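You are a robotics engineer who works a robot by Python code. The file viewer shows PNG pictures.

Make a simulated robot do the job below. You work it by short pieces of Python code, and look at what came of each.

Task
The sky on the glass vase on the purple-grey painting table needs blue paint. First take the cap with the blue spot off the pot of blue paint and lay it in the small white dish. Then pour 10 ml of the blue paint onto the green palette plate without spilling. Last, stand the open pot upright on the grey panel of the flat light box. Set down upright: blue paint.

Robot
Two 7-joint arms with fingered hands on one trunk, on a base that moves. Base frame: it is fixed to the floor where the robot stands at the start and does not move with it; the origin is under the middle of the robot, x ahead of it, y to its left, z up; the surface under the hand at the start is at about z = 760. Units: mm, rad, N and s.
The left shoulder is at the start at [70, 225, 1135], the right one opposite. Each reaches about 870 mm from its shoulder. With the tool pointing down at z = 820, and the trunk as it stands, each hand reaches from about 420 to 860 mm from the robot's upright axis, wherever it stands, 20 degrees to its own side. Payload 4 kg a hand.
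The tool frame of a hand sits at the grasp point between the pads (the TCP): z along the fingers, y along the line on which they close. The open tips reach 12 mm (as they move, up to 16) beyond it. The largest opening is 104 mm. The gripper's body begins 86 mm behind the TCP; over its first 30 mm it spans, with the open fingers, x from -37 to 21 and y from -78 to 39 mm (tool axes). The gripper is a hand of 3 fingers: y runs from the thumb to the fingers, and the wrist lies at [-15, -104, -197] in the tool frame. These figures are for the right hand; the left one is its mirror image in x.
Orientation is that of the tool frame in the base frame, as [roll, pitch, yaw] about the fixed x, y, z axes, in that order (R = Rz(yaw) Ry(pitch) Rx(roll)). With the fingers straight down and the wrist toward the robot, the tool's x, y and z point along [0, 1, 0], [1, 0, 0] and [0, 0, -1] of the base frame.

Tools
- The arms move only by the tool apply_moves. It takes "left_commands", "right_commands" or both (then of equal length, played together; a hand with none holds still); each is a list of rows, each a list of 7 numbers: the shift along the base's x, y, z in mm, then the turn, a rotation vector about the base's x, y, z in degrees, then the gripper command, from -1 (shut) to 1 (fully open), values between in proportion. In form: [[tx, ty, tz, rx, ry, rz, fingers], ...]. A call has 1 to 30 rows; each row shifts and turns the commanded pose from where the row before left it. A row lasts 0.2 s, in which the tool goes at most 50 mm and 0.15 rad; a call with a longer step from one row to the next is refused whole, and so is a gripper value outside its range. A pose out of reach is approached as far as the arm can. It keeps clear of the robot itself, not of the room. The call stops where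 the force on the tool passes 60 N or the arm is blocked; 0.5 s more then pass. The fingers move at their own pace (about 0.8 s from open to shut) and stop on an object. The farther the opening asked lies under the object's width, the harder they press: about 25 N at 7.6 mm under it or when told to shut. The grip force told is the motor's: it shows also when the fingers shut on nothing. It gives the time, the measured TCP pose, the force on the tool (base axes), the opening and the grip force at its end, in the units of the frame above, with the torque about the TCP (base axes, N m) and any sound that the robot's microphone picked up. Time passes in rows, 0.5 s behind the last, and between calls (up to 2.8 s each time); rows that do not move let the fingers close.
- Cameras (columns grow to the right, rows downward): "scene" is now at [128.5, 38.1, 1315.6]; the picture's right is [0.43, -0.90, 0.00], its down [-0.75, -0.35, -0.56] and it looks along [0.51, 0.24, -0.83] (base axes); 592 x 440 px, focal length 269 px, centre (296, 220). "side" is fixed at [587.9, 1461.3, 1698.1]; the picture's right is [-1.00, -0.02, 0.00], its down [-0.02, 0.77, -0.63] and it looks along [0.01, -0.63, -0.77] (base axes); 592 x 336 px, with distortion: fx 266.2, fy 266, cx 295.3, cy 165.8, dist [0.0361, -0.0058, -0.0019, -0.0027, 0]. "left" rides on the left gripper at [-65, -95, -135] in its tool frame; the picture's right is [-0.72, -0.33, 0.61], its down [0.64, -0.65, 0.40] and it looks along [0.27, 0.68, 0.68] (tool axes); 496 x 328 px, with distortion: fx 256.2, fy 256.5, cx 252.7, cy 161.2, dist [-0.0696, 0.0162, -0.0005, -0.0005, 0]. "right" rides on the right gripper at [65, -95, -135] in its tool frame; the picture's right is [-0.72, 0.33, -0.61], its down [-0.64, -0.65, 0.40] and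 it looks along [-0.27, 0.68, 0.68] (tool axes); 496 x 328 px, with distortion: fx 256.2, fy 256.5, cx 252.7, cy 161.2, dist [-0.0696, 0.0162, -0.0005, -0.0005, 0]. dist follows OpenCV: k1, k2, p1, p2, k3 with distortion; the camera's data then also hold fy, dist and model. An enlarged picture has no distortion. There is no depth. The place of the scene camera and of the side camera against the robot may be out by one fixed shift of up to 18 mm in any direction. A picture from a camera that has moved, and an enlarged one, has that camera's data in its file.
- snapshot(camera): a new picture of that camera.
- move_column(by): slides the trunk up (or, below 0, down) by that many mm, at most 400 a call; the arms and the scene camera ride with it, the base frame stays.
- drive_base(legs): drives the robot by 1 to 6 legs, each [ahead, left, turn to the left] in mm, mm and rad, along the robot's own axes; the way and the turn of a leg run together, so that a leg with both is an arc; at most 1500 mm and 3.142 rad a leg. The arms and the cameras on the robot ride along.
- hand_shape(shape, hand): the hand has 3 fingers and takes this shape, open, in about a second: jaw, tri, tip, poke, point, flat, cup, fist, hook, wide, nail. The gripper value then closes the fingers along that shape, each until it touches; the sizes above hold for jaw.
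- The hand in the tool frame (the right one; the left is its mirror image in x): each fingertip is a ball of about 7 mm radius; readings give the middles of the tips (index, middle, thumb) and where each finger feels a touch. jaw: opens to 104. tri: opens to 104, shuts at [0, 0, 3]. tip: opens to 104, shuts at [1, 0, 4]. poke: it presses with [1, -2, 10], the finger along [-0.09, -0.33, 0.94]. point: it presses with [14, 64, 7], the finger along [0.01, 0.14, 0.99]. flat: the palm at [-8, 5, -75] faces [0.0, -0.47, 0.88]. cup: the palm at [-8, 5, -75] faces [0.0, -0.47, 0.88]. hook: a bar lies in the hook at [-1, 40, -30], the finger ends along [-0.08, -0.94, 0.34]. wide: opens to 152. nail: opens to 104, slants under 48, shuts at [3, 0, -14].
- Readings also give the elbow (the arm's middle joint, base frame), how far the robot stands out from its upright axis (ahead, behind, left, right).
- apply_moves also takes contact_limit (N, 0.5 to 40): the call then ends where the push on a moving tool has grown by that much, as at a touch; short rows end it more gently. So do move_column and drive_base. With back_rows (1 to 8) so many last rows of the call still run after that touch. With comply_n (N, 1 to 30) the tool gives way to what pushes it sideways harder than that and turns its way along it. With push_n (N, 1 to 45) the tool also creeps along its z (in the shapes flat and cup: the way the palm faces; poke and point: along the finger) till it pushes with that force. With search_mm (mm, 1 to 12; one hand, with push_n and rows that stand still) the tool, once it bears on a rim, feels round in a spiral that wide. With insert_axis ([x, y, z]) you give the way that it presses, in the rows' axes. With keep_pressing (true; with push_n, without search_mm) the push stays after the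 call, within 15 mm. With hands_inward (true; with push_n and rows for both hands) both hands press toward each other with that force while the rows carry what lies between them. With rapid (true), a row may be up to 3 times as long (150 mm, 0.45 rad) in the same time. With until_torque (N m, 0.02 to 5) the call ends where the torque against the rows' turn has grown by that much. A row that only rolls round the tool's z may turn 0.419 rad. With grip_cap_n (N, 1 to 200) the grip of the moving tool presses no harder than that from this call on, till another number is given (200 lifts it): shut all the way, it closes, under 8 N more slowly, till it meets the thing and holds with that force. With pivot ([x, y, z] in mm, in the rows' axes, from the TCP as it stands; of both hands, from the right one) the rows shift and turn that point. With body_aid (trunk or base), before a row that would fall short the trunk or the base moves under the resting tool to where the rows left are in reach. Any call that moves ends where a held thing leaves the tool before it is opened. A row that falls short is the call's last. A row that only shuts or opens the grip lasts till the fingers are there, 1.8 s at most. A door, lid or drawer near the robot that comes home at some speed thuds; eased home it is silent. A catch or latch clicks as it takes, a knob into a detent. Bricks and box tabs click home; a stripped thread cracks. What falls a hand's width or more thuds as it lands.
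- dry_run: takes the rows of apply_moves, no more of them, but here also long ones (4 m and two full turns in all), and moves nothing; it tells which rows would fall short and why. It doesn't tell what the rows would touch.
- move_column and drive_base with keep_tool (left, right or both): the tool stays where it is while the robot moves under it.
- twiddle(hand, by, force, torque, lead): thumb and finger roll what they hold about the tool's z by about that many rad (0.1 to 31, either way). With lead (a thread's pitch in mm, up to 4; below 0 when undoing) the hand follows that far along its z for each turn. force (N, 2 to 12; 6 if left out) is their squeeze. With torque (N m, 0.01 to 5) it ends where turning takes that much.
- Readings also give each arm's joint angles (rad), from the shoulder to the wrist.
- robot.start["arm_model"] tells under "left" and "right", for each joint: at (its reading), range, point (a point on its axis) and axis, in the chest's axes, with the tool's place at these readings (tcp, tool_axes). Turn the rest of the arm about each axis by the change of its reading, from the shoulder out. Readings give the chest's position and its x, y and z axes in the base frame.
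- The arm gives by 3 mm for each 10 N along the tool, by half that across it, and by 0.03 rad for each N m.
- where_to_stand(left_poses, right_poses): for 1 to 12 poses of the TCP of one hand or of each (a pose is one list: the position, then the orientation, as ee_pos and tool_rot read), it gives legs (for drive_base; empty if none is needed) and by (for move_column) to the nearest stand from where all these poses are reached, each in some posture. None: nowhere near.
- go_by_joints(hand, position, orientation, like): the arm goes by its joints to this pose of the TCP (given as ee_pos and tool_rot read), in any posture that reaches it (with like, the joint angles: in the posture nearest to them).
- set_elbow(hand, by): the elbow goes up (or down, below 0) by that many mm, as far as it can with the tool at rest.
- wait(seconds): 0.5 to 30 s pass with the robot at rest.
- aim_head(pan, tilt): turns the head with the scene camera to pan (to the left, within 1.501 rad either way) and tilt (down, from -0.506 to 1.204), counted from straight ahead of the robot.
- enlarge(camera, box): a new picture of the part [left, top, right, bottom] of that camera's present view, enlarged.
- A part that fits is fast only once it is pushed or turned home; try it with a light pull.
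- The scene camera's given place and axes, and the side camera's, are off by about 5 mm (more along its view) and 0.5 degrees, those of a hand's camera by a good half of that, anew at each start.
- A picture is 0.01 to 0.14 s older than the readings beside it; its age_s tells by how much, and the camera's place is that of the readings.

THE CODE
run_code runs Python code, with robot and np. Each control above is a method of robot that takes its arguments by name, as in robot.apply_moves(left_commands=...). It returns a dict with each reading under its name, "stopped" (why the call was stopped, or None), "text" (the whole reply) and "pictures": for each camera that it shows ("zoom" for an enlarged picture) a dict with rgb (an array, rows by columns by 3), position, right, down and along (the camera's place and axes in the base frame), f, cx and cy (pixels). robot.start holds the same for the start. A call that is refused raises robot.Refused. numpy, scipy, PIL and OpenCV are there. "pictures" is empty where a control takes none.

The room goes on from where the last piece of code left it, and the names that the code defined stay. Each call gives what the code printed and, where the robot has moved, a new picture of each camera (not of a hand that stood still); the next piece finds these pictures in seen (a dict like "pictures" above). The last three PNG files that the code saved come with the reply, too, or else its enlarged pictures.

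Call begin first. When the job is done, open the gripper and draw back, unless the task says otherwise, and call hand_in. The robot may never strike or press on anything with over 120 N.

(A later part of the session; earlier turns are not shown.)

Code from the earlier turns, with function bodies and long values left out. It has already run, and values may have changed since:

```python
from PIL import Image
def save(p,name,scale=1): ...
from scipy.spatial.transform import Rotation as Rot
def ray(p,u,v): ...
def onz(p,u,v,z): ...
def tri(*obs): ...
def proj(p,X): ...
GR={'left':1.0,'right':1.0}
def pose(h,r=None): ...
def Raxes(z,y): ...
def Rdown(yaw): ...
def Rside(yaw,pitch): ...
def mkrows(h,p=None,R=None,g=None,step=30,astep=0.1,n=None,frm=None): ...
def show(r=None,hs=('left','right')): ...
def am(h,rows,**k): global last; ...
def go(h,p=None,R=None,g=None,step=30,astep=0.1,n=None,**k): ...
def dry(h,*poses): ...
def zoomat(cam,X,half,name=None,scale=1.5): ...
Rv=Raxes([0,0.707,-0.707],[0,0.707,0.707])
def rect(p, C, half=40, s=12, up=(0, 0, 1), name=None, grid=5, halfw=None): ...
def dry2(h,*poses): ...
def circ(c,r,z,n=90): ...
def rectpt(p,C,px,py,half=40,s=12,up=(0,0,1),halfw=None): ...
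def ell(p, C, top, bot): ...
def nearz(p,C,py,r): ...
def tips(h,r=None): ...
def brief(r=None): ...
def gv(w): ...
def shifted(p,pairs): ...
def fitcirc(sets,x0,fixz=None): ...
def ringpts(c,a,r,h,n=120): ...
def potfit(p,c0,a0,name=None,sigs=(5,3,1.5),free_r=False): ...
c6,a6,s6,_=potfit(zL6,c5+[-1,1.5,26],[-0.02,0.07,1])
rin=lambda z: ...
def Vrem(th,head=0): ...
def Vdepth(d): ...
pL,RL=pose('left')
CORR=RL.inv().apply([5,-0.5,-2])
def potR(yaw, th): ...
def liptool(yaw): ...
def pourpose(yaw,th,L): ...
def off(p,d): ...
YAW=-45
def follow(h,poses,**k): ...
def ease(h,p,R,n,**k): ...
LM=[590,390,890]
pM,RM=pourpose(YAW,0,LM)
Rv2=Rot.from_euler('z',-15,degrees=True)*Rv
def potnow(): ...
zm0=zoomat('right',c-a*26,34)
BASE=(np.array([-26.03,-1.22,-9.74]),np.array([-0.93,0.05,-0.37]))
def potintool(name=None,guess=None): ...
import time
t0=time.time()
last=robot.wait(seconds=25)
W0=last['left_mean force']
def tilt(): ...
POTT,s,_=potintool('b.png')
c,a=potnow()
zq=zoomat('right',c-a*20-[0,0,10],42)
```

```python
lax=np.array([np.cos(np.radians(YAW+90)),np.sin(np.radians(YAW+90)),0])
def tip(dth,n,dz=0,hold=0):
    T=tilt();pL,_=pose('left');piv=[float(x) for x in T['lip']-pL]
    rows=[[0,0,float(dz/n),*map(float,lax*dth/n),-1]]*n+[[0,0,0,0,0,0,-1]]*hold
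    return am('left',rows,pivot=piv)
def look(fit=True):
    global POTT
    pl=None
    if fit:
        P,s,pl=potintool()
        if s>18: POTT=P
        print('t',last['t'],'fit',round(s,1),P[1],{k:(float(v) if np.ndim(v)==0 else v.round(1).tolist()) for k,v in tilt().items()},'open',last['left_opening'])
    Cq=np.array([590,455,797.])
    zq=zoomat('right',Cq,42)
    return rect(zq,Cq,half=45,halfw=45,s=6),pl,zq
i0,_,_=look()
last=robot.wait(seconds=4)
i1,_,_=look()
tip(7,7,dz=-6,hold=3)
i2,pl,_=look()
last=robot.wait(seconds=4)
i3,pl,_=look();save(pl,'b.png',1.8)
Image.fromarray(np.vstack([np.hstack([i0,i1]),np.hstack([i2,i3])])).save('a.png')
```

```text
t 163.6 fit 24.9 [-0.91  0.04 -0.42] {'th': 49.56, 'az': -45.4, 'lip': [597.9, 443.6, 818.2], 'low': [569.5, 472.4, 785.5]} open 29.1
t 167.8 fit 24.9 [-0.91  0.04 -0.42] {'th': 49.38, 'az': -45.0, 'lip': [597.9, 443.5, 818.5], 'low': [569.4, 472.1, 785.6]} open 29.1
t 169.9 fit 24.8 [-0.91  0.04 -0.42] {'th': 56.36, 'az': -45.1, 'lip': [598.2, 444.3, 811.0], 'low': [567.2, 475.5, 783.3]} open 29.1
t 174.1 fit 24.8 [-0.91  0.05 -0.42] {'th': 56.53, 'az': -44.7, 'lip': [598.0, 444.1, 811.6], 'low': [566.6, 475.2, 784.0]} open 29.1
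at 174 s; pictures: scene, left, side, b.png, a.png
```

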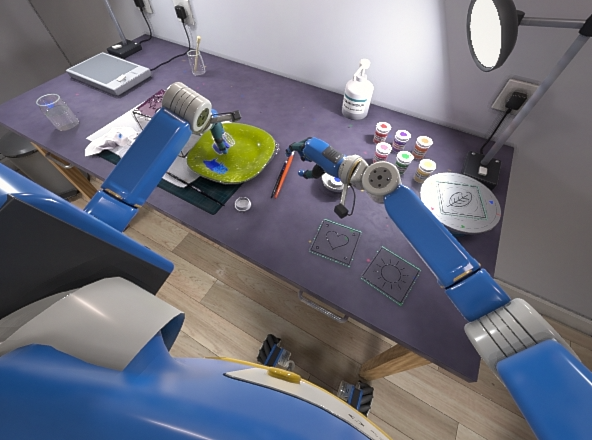

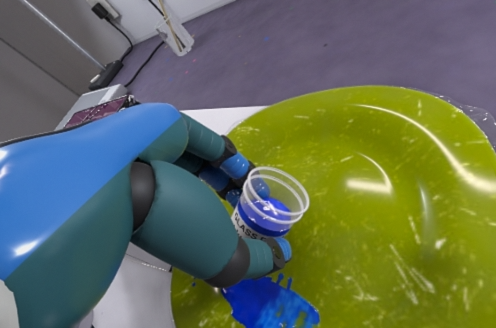

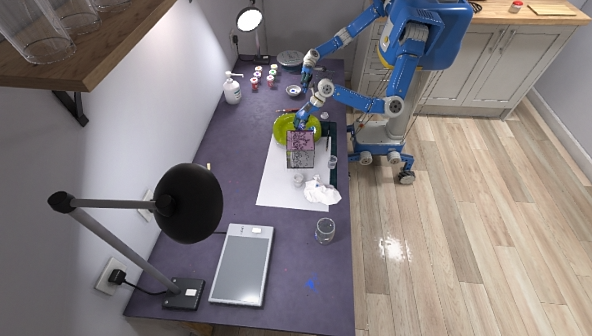

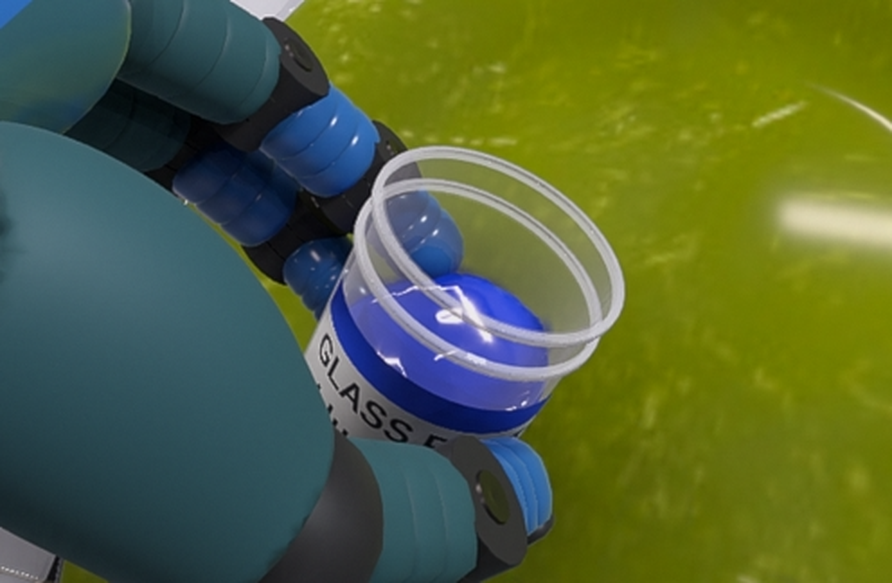

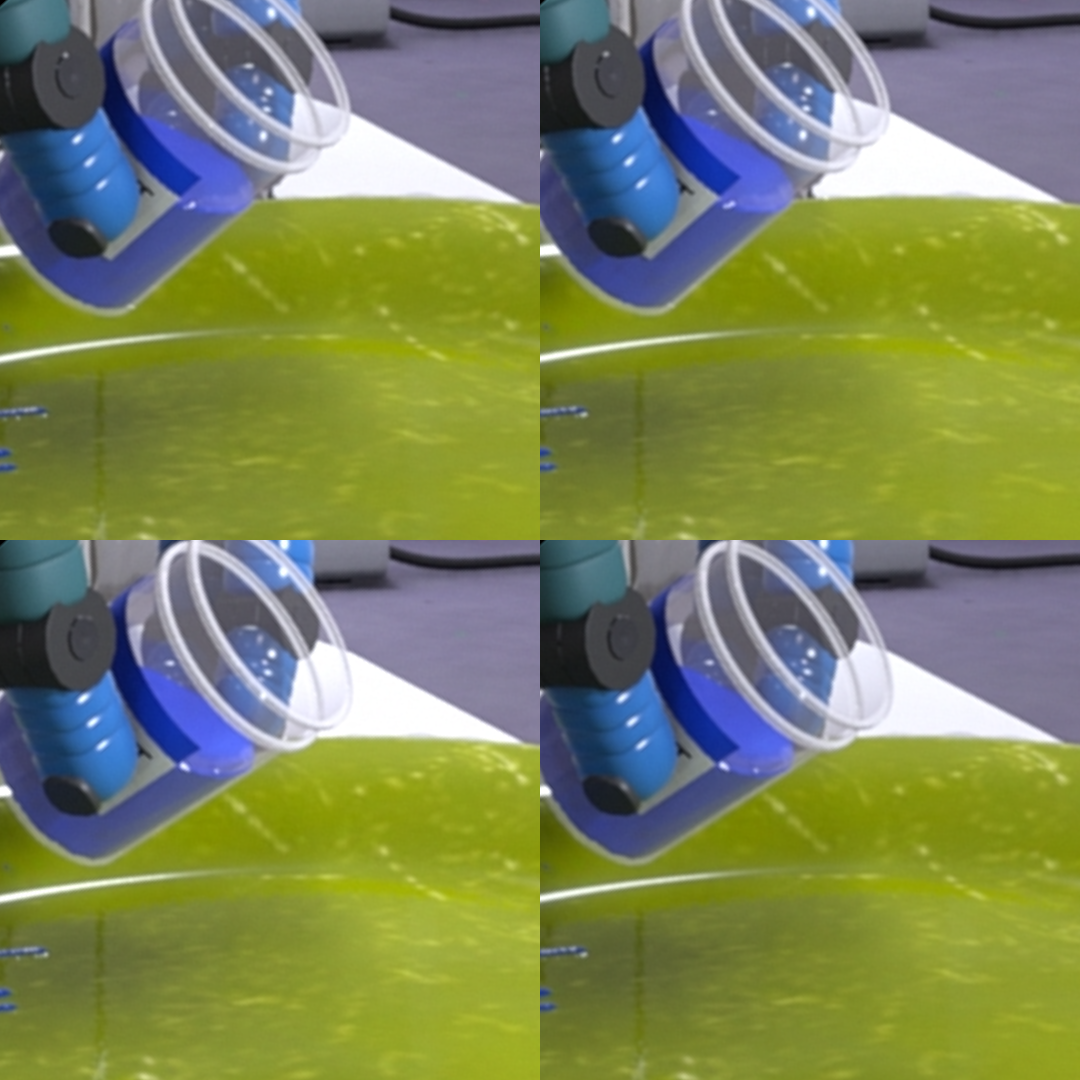

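```python
ims=[]
for k in range(2):
    tip(4,5,dz=-3,hold=2)
    i,pl,_=look(fit=False);ims.append(i)
    last=robot.wait(seconds=4)
    i,pl,_=look();ims.append(i)
save(pl,'b.png',1.8)
Image.fromarray(np.vstack([np.hstack(ims[:2]),np.hstack(ims[2:])])).save('a.png')
```

```text
t 179.6 fit 24.9 [-0.91  0.04 -0.42] {'th': 60.26, 'az': -45.2, 'lip': [599.5, 444.9, 808.3], 'low': [567.2, 477.4, 783.7]} open 29.1
t 185.3 fit 24.9 [-0.9   0.03 -0.43] {'th': 63.78, 'az': -45.8, 'lip': [597.5, 444.9, 805.5], 'low': [564.6, 478.8, 783.7]} open 29.1
at 185 s; pictures: scene, left, side, b.png, a.png
```

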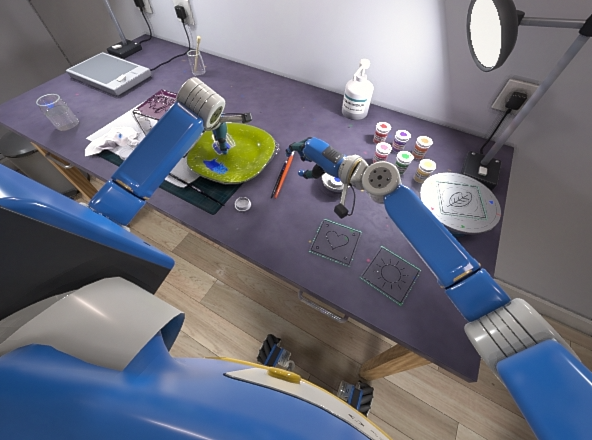

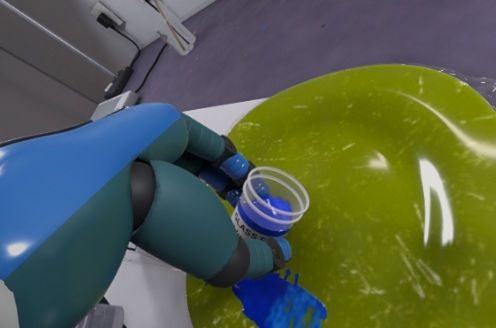

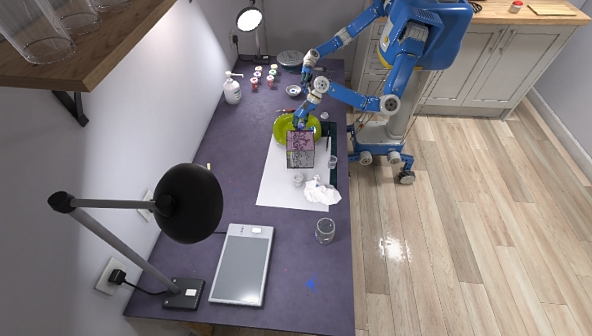

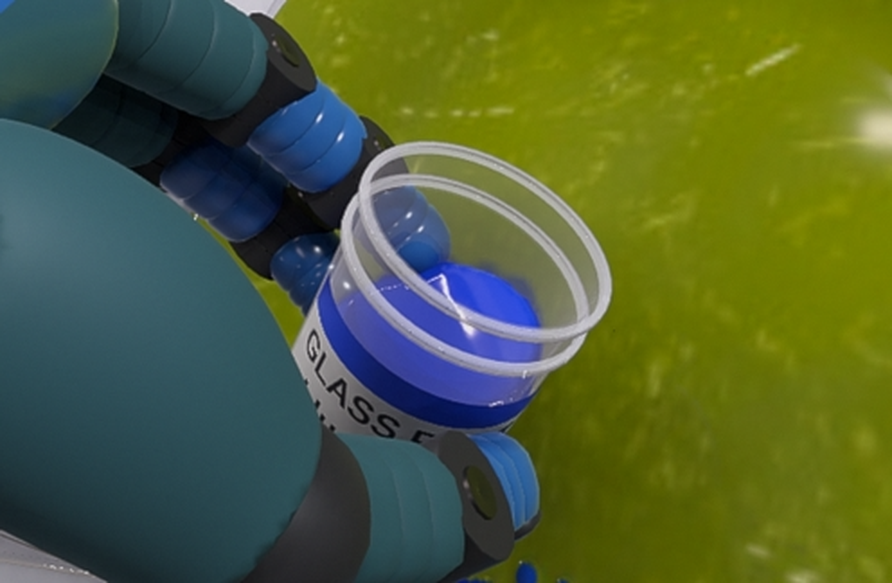

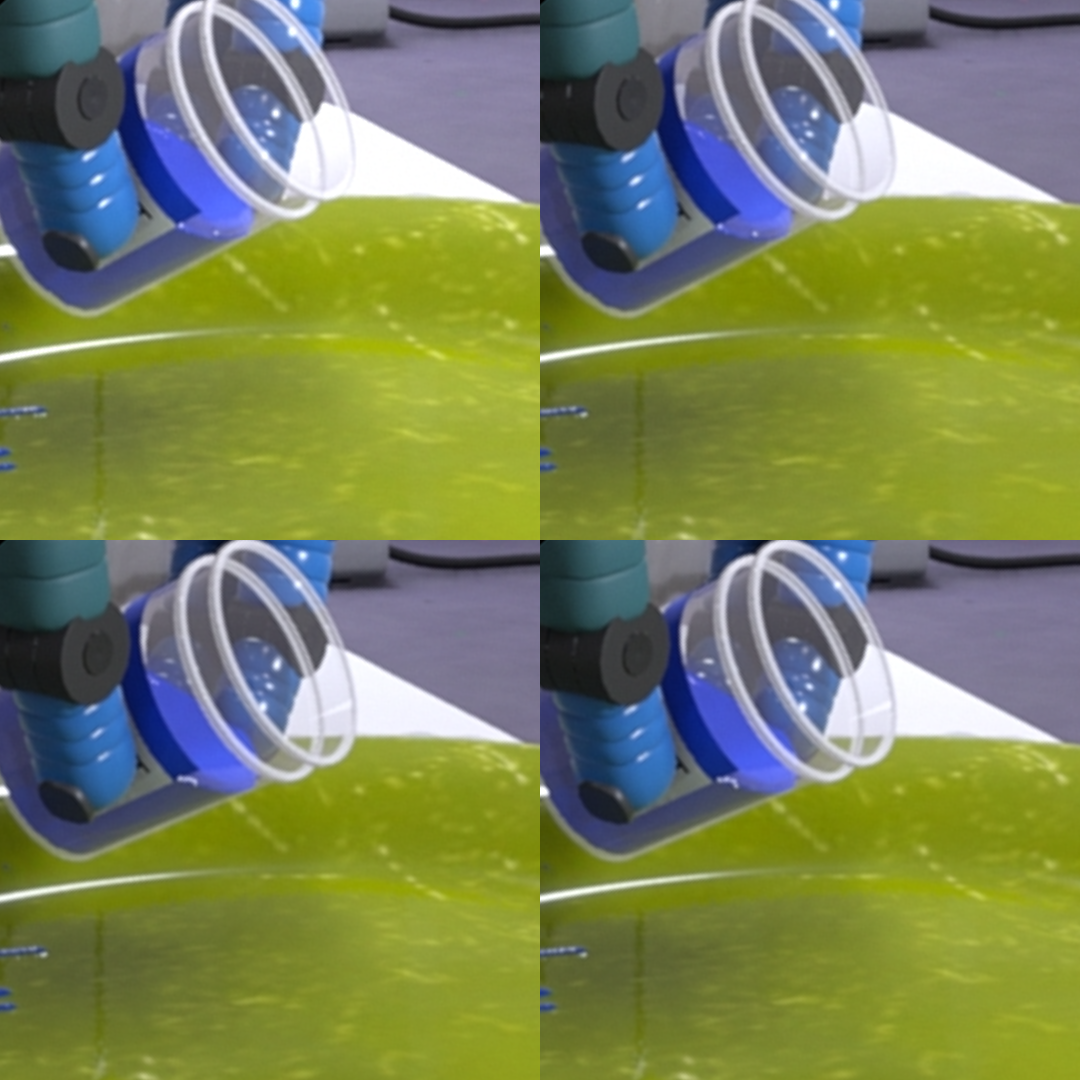

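```python
show(hs=['left'])
print(dry2('left',*[pourpose(YAW,t,[598,445,800]) for t in (75,85,95,105,115,125,135)]))
ims=[]
for k in range(2):
    tip(4,5,dz=-2,hold=2)
    i,pl,_=look(fit=False);ims.append(i)
    last=robot.wait(seconds=4)
    i,pl,_=look();ims.append(i)
save(pl,'b.png',1.8)
Image.fromarray(np.vstack([np.hstack(ims[:2]),np.hstack(ims[2:])])).save('a.png')
```

```text
t 185.3 stopped None
  left [578.3, 469.1, 811.6] [3.12, 0.01, 2.318] F [-0.3, -0.1, -0.1] T [0.0, 0.03, 0.0] open 29.1 gf 9.5 q [0.26, 0.777, -0.01, 1.712, 0.298, -1.48, 0.874] elb [174.5, 444.2, 922.2]
every row is in reach
t 190.8 fit 24.9 [-0.91  0.05 -0.41] {'th': 68.89, 'az': -44.7, 'lip': [597.9, 442.8, 803.5], 'low': [563.1, 477.3, 786.0]} open 29.1
t 196.6 fit 24.9 [-0.91  0.04 -0.41] {'th': 73.02, 'az': -44.8, 'lip': [598.4, 443.4, 801.0], 'low': [562.8, 478.7, 787.1]} open 29.1
at 197 s; pictures: scene, left, side, b.png, a.png
```

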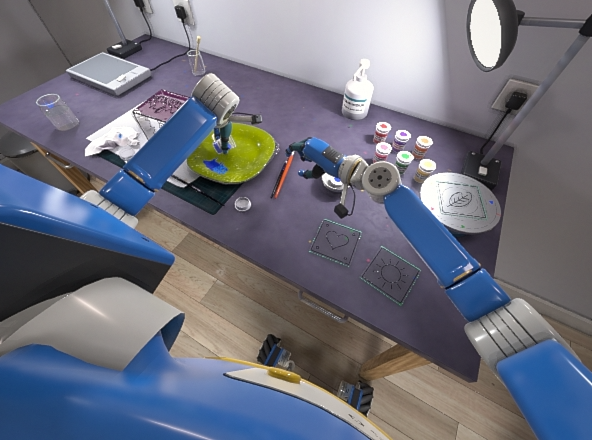

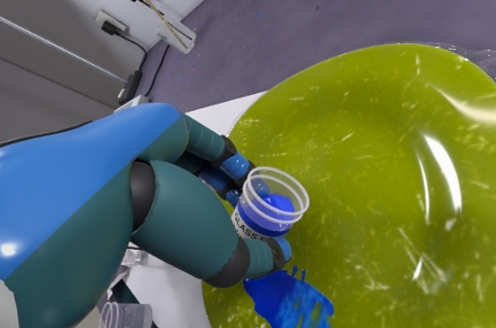

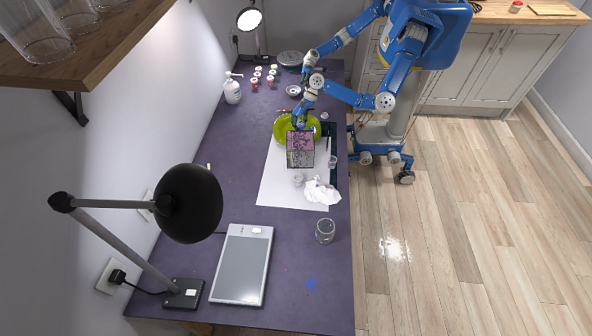

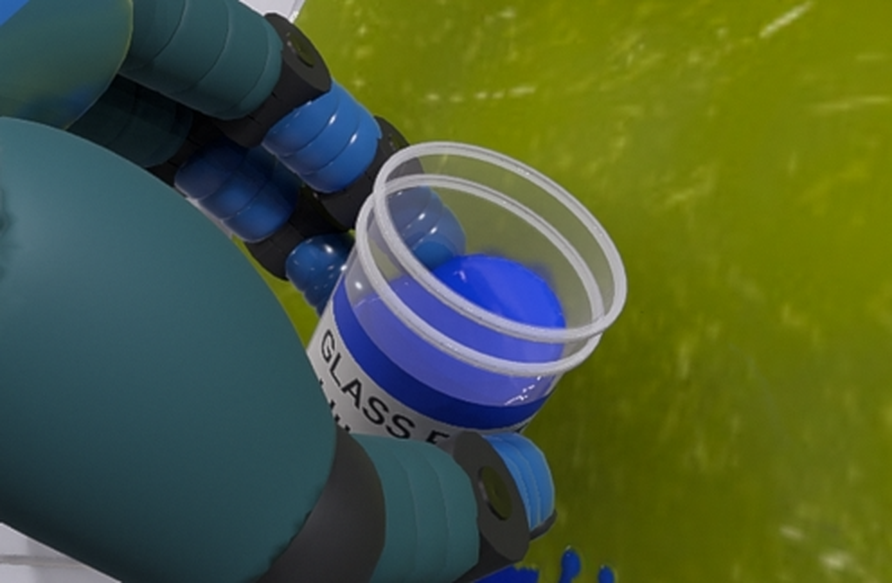

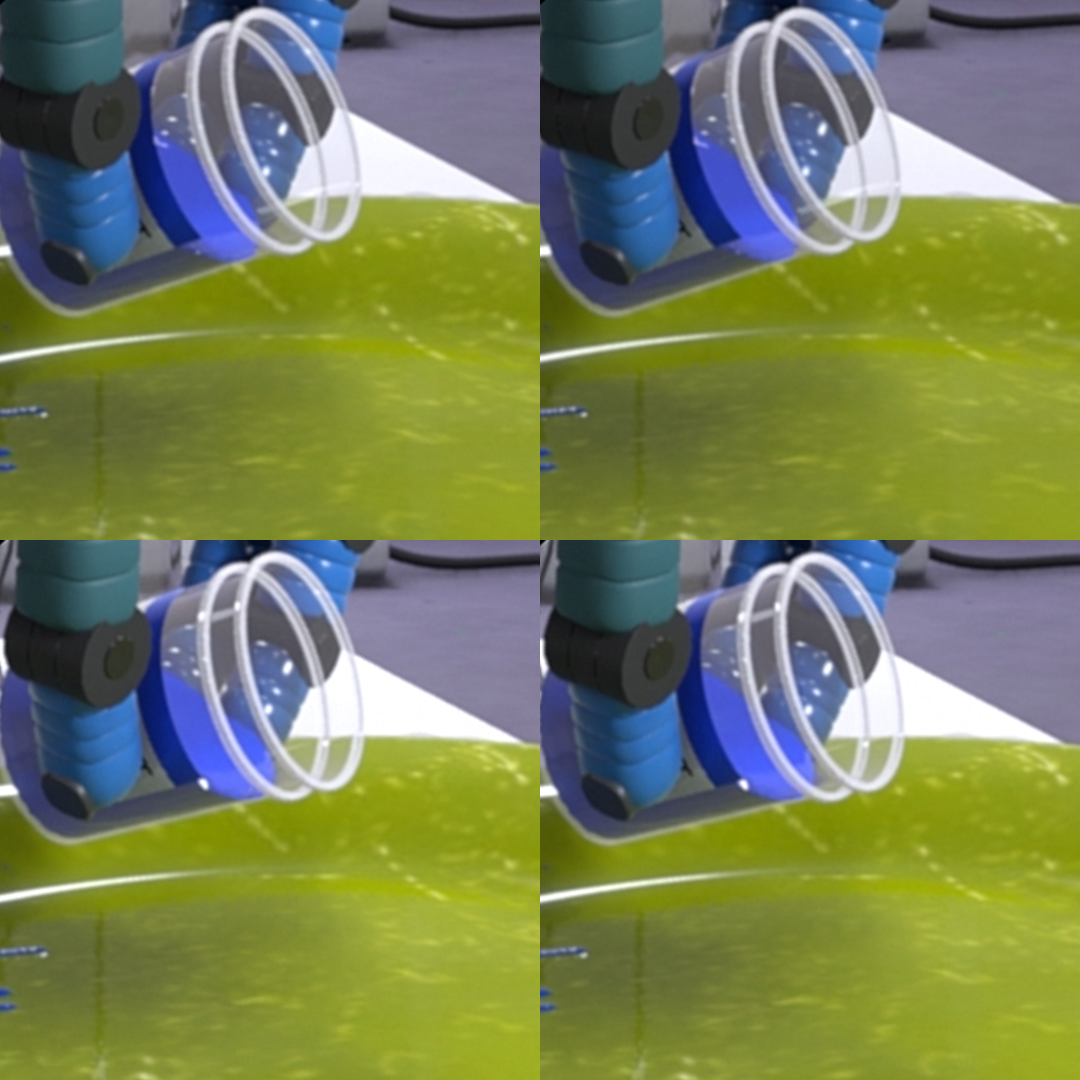

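```python
ims=[]
for d in (6,5):
    tip(d,7,dz=-2,hold=2)
    i,pl,_=look(fit=False);ims.append(i)
    last=robot.wait(seconds=4)
    i,pl,_=look();ims.append(i)
save(pl,'b.png',1.8)
Image.fromarray(np.vstack([np.hstack(ims[:2]),np.hstack(ims[2:])])).save('a.png')
```

```text
t 202.4 fit 24.9 [-0.9   0.03 -0.44] {'th': 77.62, 'az': -45.6, 'lip': [599.4, 444.9, 800.5], 'low': [563.6, 481.4, 790.7]} open 29.1
t 208.3 fit 24.7 [-0.91  0.05 -0.42] {'th': 83.67, 'az': -44.4, 'lip': [598.4, 442.7, 799.9], 'low': [561.4, 479.0, 795.5]} open 29.1
at 208 s; pictures: scene, left, side, b.png, a.png
```

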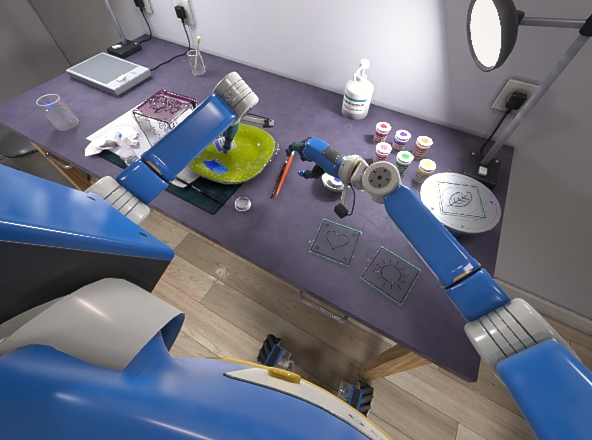

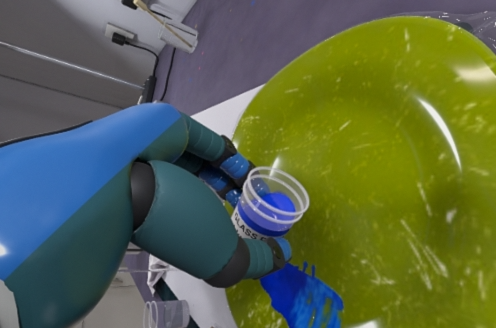

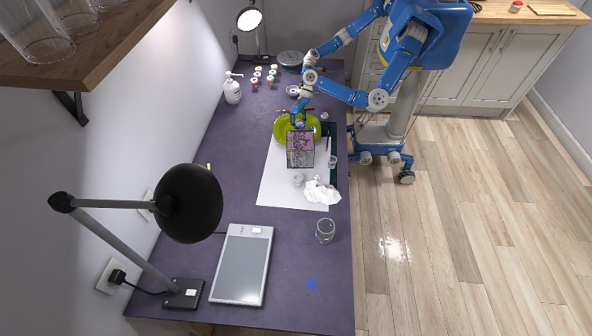

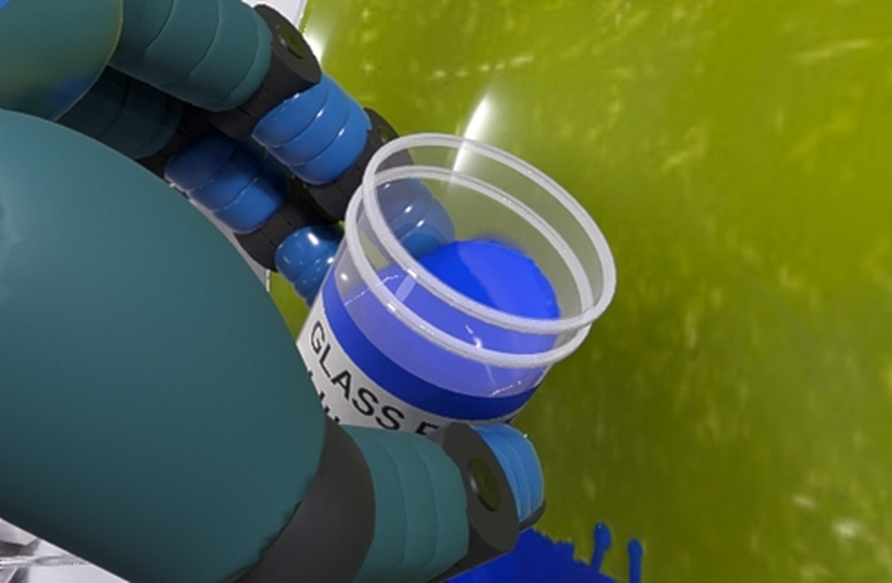

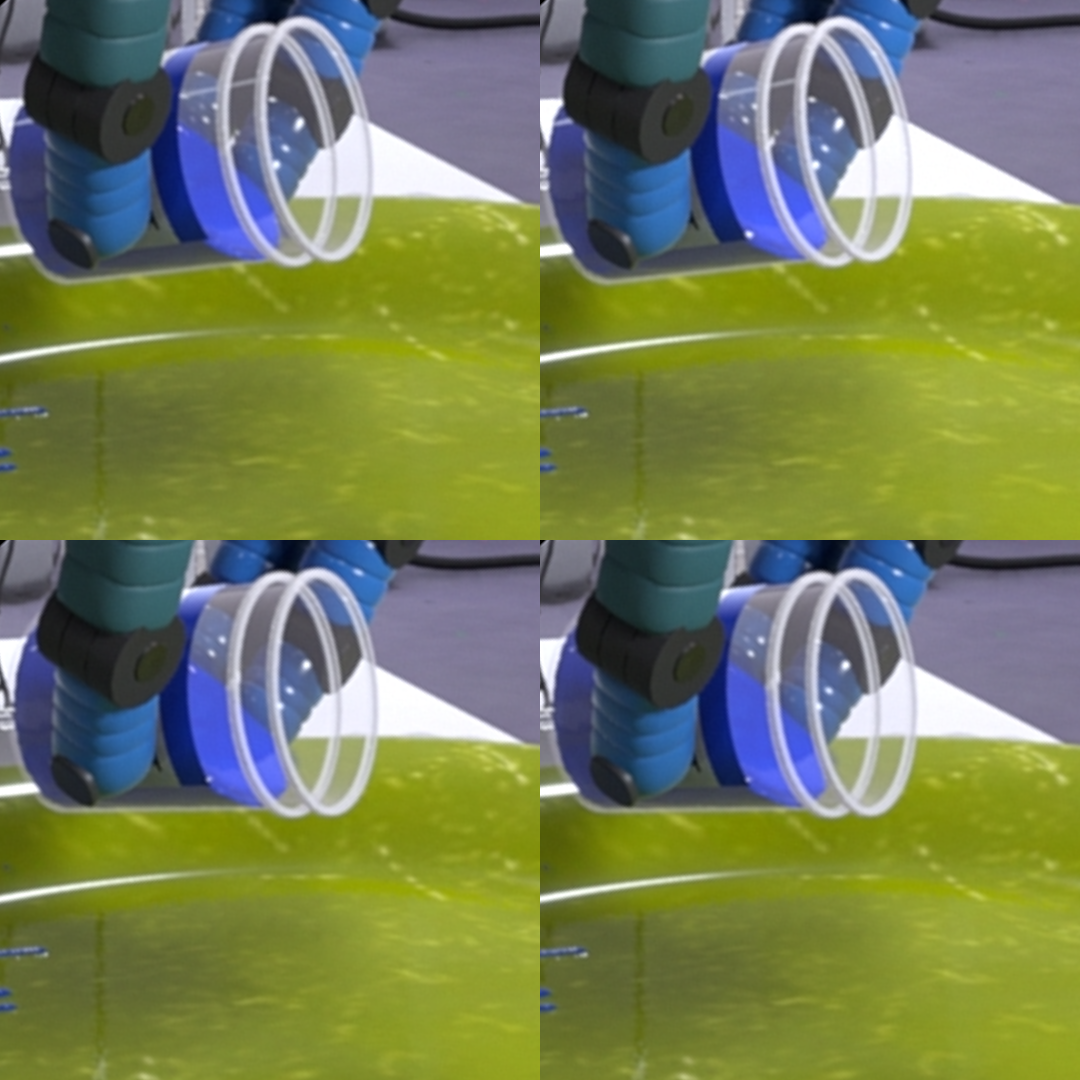

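```python
go('right',[535,190,850],Rv2,step=15)
ims=[]
for d in (4,4):
    tip(d,6,dz=-1,hold=2)
    i,pl,_=look(fit=False);ims.append(i)
    last=robot.wait(seconds=4)
    i,pl,_=look();ims.append(i)
save(pl,'b.png',1.8)
Image.fromarray(np.vstack([np.hstack(ims[:2]),np.hstack(ims[2:])])).save('a.png')
```

```text
t 215.4 fit 24.5 [-0.91  0.06 -0.42] {'th': 87.38, 'az': -44.4, 'lip': [599.7, 443.3, 798.1], 'low': [562.6, 479.7, 797.1]} open 29.1
t 221.1 fit 24.8 [-0.9   0.03 -0.43] {'th': 91.23, 'az': -45.9, 'lip': [601.5, 443.4, 835.3], 'low': [565.3, 480.7, 835.0]} open 29.1
at 221 s; pictures: scene, right, left, side, b.png, a.png
```

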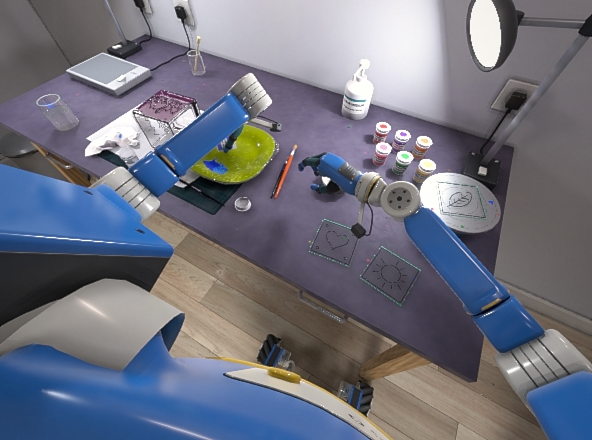

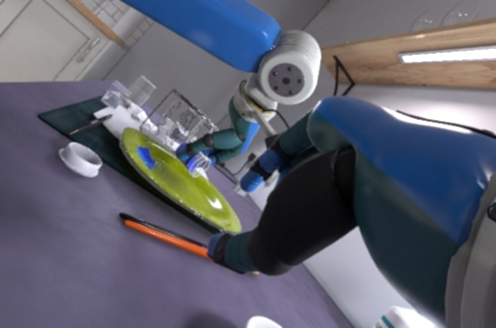

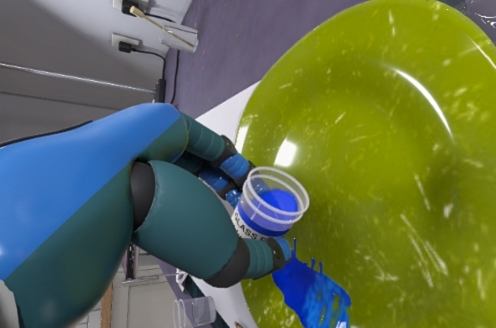

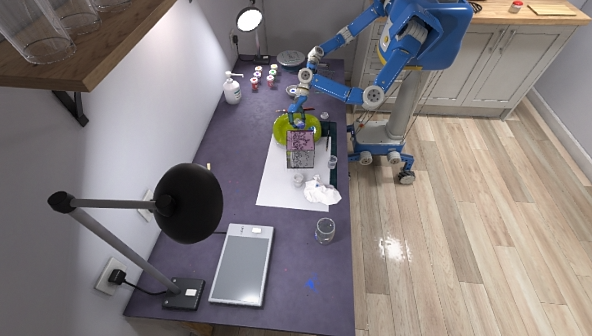

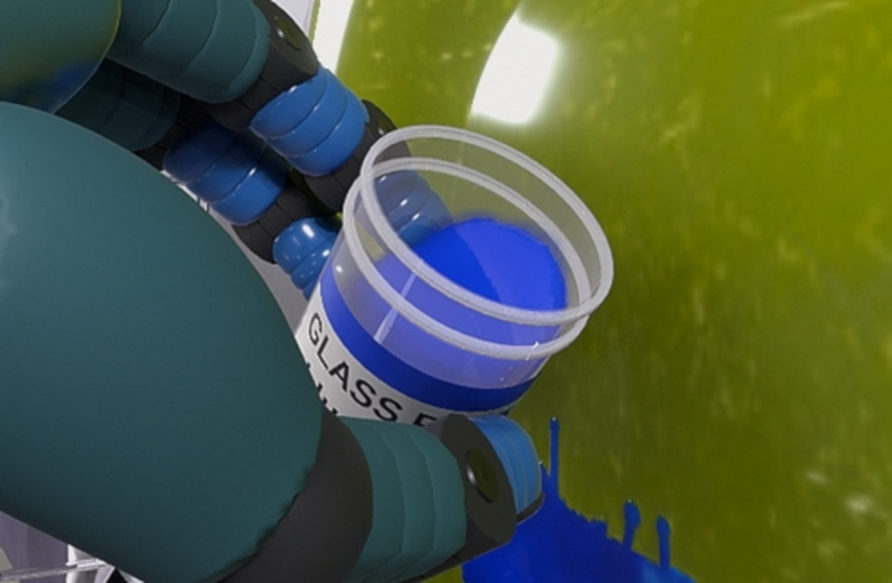

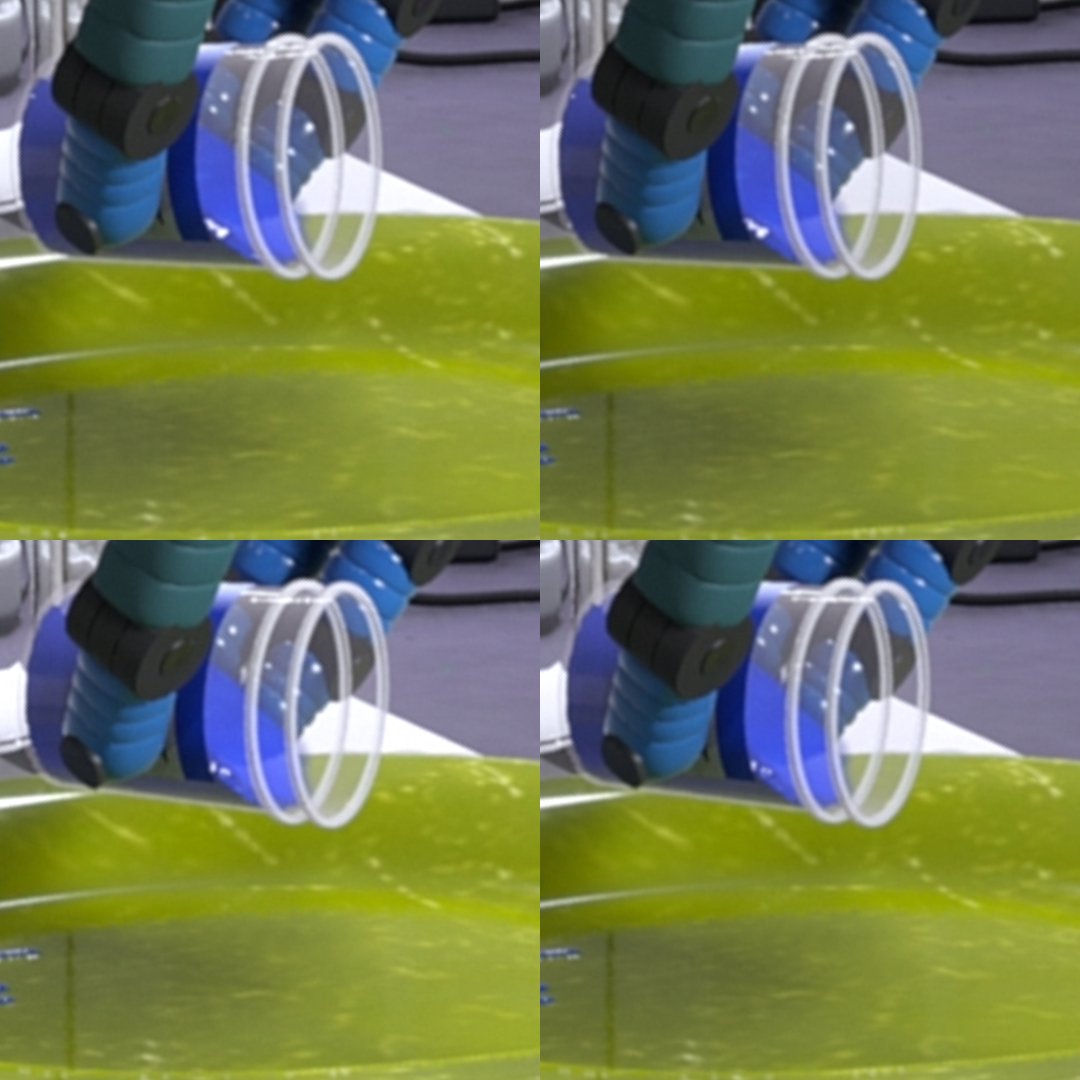

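```python
def tilt():
    c,a=potnow();th=np.degrees(np.arccos(a[2]));dn=np.array([0,0,-1.]);rad=dn-a*(a@dn);rad/=np.linalg.norm(rad)
    return dict(th=round(th,2),az=round(np.degrees(np.arctan2(a[1],a[0])),1),lip=c+rad*19.35,low=c-a*52+rad*18)
print(tilt())
ims=[]
for d in (4,3):
    tip(d,6,dz=0,hold=2)
    i,pl,_=look(fit=False);ims.append(i)
    last=robot.wait(seconds=4)
    i,pl,_=look();ims.append(i)
save(pl,'b.png',1.8);show(hs=['left'])
Image.fromarray(np.vstack([np.hstack(ims[:2]),np.hstack(ims[2:])])).save('a.png')
```

```text
{'th': np.float64(91.23), 'az': np.float64(-45.9), 'lip': array([600.88, 443.95, 796.57]), 'low': array([564.72, 481.27, 799.04])}
t 226.9 fit 23.8 [-0.89  0.04 -0.46] {'th': 93.06, 'az': -45.2, 'lip': [599.5, 443.4, 795.5], 'low': [562.9, 480.2, 799.6]} open 29.1
t 232.6 fit 23.7 [-0.89  0.04 -0.46] {'th': 95.93, 'az': -45.1, 'lip': [600.2, 443.3, 794.8], 'low': [563.8, 479.8, 801.6]} open 29.1
t 232.6 stopped None
  left [586.0, 463.1, 818.3] [-3.136, -0.584, 2.309] F [0.6, -0.4, -1.1] T [0.0, -0.01, -0.02] open 29.1 gf 9.1 q [0.585, 0.754, -0.398, 1.45, 0.042, -1.82, 0.721] elb [267.5, 416.2, 956.8]
at 233 s; pictures: scene, left, side, b.png, a.png
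```

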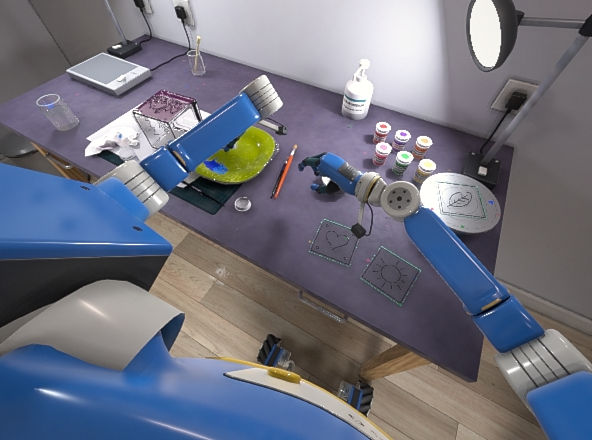

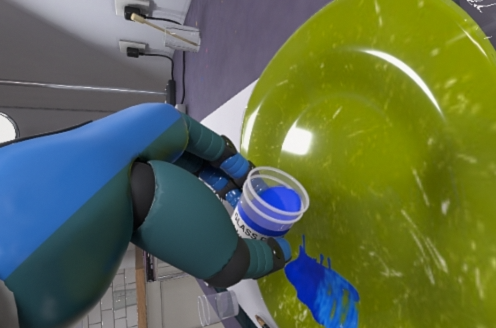

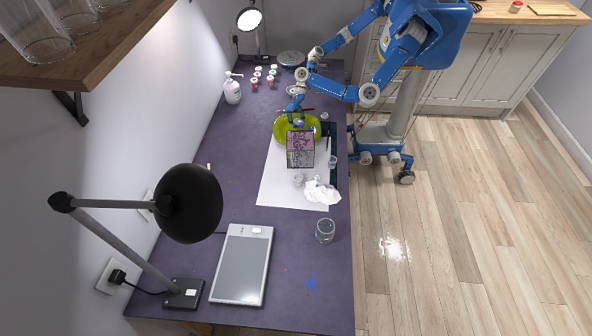

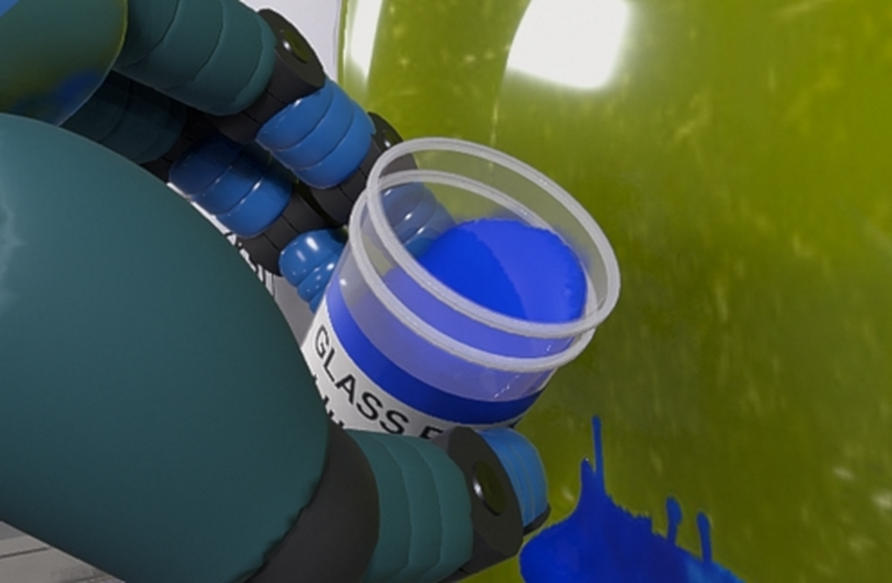

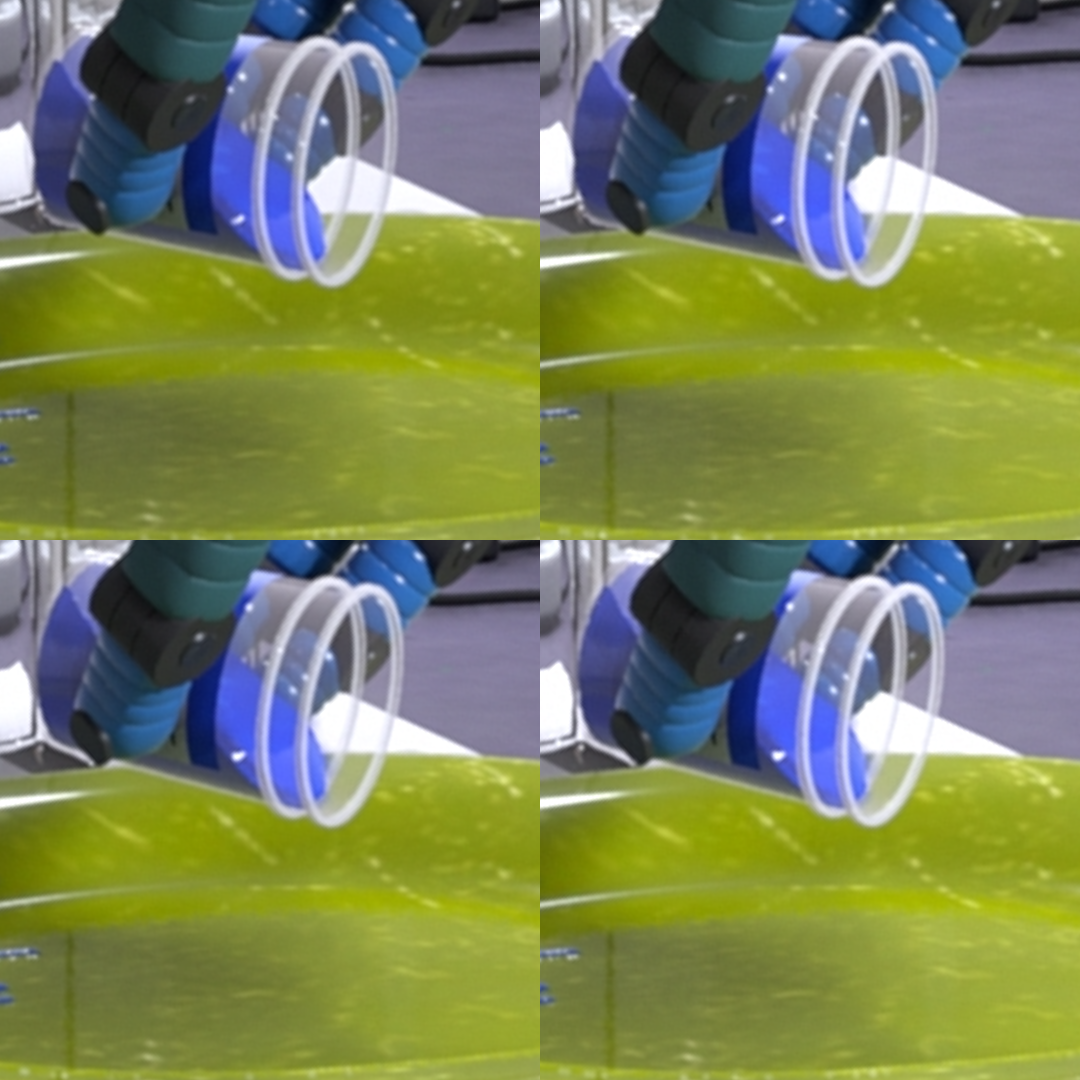

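```python
ims=[]
for d in (3,3):
    tip(d,5,dz=0,hold=2)
    i,pl,_=look(fit=False);ims.append(i)
    last=robot.wait(seconds=4)
    i,pl,_=look();ims.append(i)
save(pl,'b.png',1.8);show(hs=['left'])
Image.fromarray(np.vstack([np.hstack(ims[:2]),np.hstack(ims[2:])])).save('a.png')
```

```text
t 238.4 fit 22.0 [-0.9   0.05 -0.43] {'th': 100.7, 'az': -44.9, 'lip': [600.3, 440.0, 796.9], 'low': [564.3, 475.9, 807.9]} open 29.1
t 243.9 fit 22.0 [-0.9   0.05 -0.44] {'th': 103.79, 'az': -44.8, 'lip': [599.3, 440.4, 796.7], 'low': [563.7, 475.8, 810.4]} open 29.1
t 243.9 stopped None
  left [585.9, 459.6, 821.2] [-3.131, -0.693, 2.306] F [0.3, 0.7, -0.8] T [-0.04, -0.01, -0.01] open 29.1 gf 9.2 q [0.641, 0.731, -0.464, 1.381, -0.002, -1.862, 0.684] elb [280.4, 407.5, 961.2]
at 244 s; pictures: scene, left, side, b.png, a.png
```

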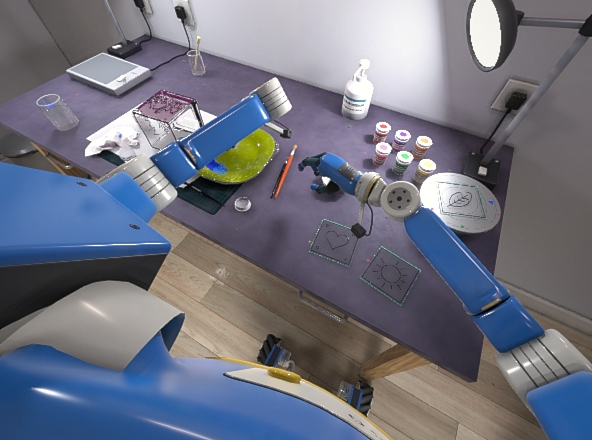

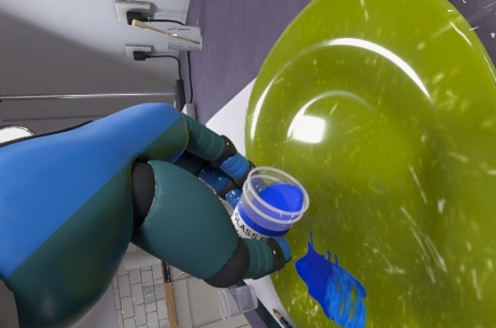

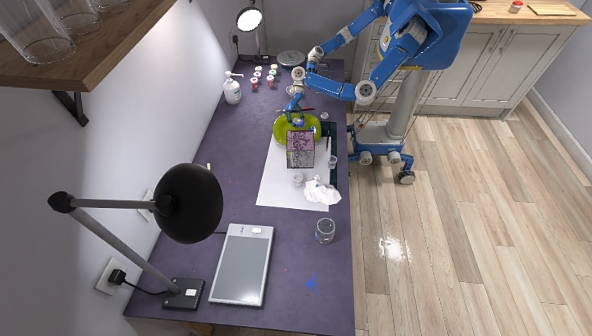

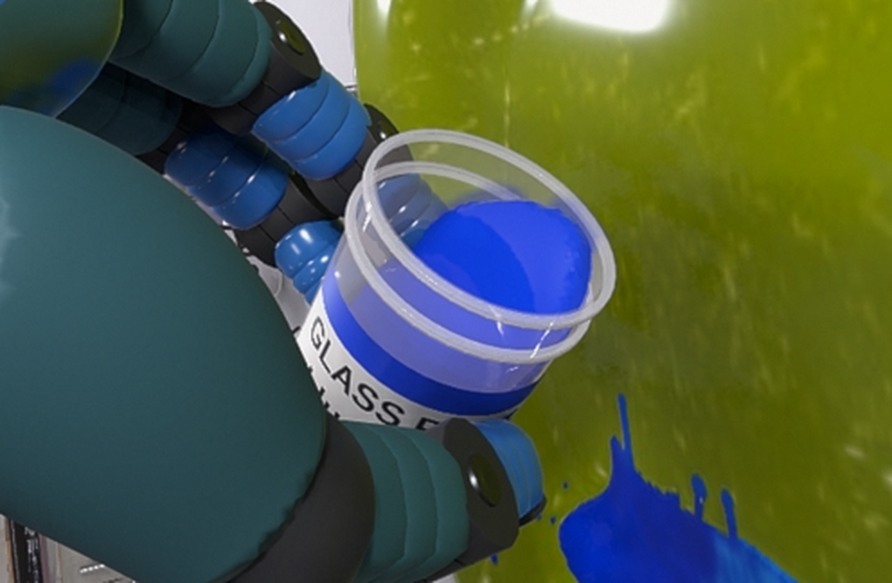

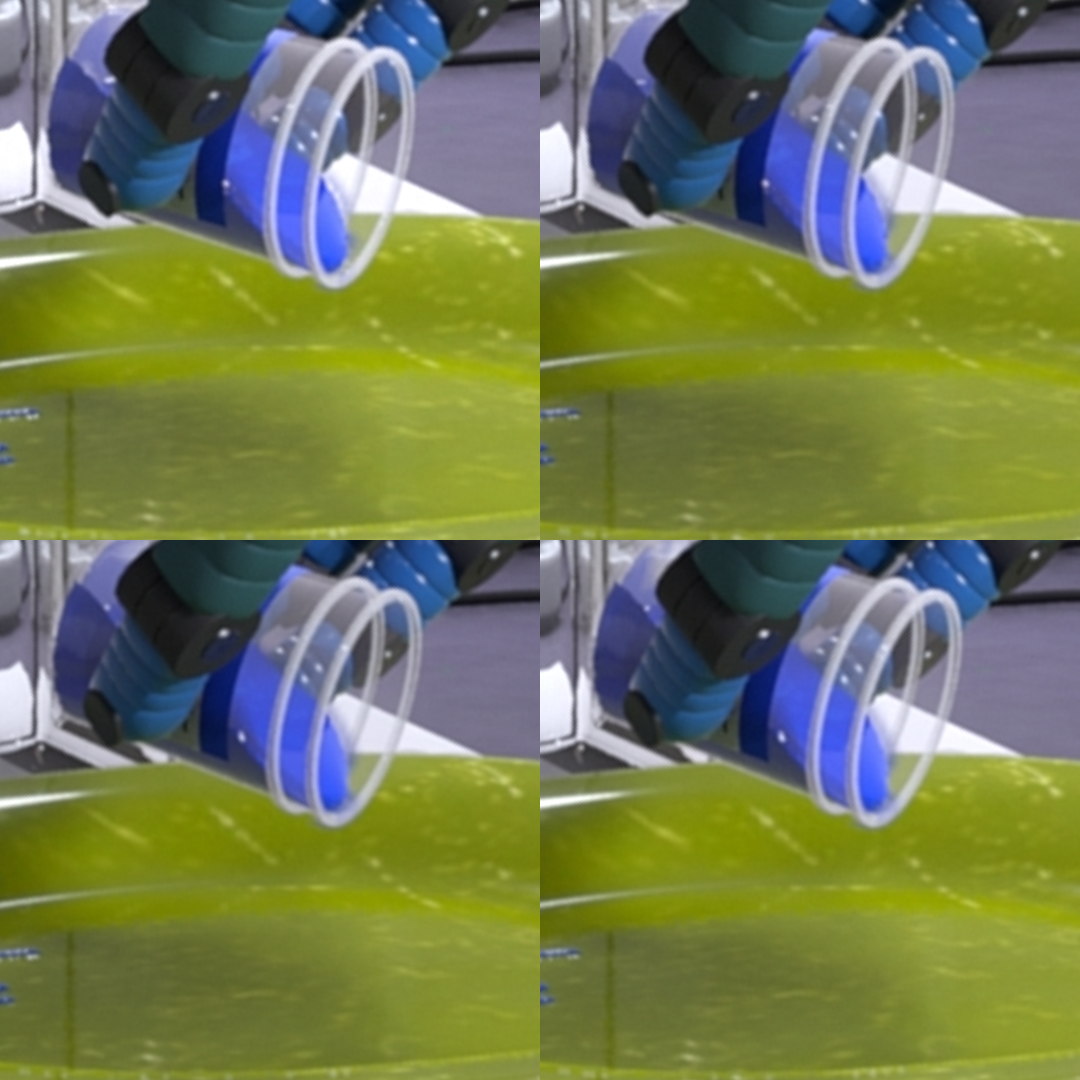

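```python
print(dry2('left',*[pourpose(YAW,t,[598,443,800+max(0,t-120)*0.7]) for t in (110,120,130,140,150,160)]))
ims=[]
for d in (3,3):
    tip(d,5,dz=0,hold=2)
    i,pl,_=look(fit=False);ims.append(i)
    last=robot.wait(seconds=3)
    i,pl,_=look();ims.append(i)
save(pl,'b.png',1.8);show(hs=['left'])
Image.fromarray(np.vstack([np.hstack(ims[:2]),np.hstack(ims[2:])])).save('a.png')
```

```text
every row is in reach
t 248.9 fit 19.9 [-0.9   0.04 -0.43] {'th': 106.84, 'az': -45.1, 'lip': [599.3, 440.8, 797.4], 'low': [564.4, 475.8, 813.7]} open 29.1
t 254.0 fit 20.0 [-0.9   0.05 -0.44] {'th': 109.62, 'az': -44.9, 'lip': [599.5, 440.7, 797.4], 'low': [565.1, 474.9, 816.1]} open 29.1
t 254.0 stopped None
  left [588.6, 459.4, 824.4] [-3.117, -0.794, 2.297] F [0.1, -0.1, -0.4] T [0.0, -0.01, -0.01] open 29.1 gf 9.1 q [0.691, 0.709, -0.527, 1.306, -0.04, -1.895, 0.644] elb [293.1, 392.1, 966.9]
at 254 s; pictures: scene, left, side, b.png, a.png
```

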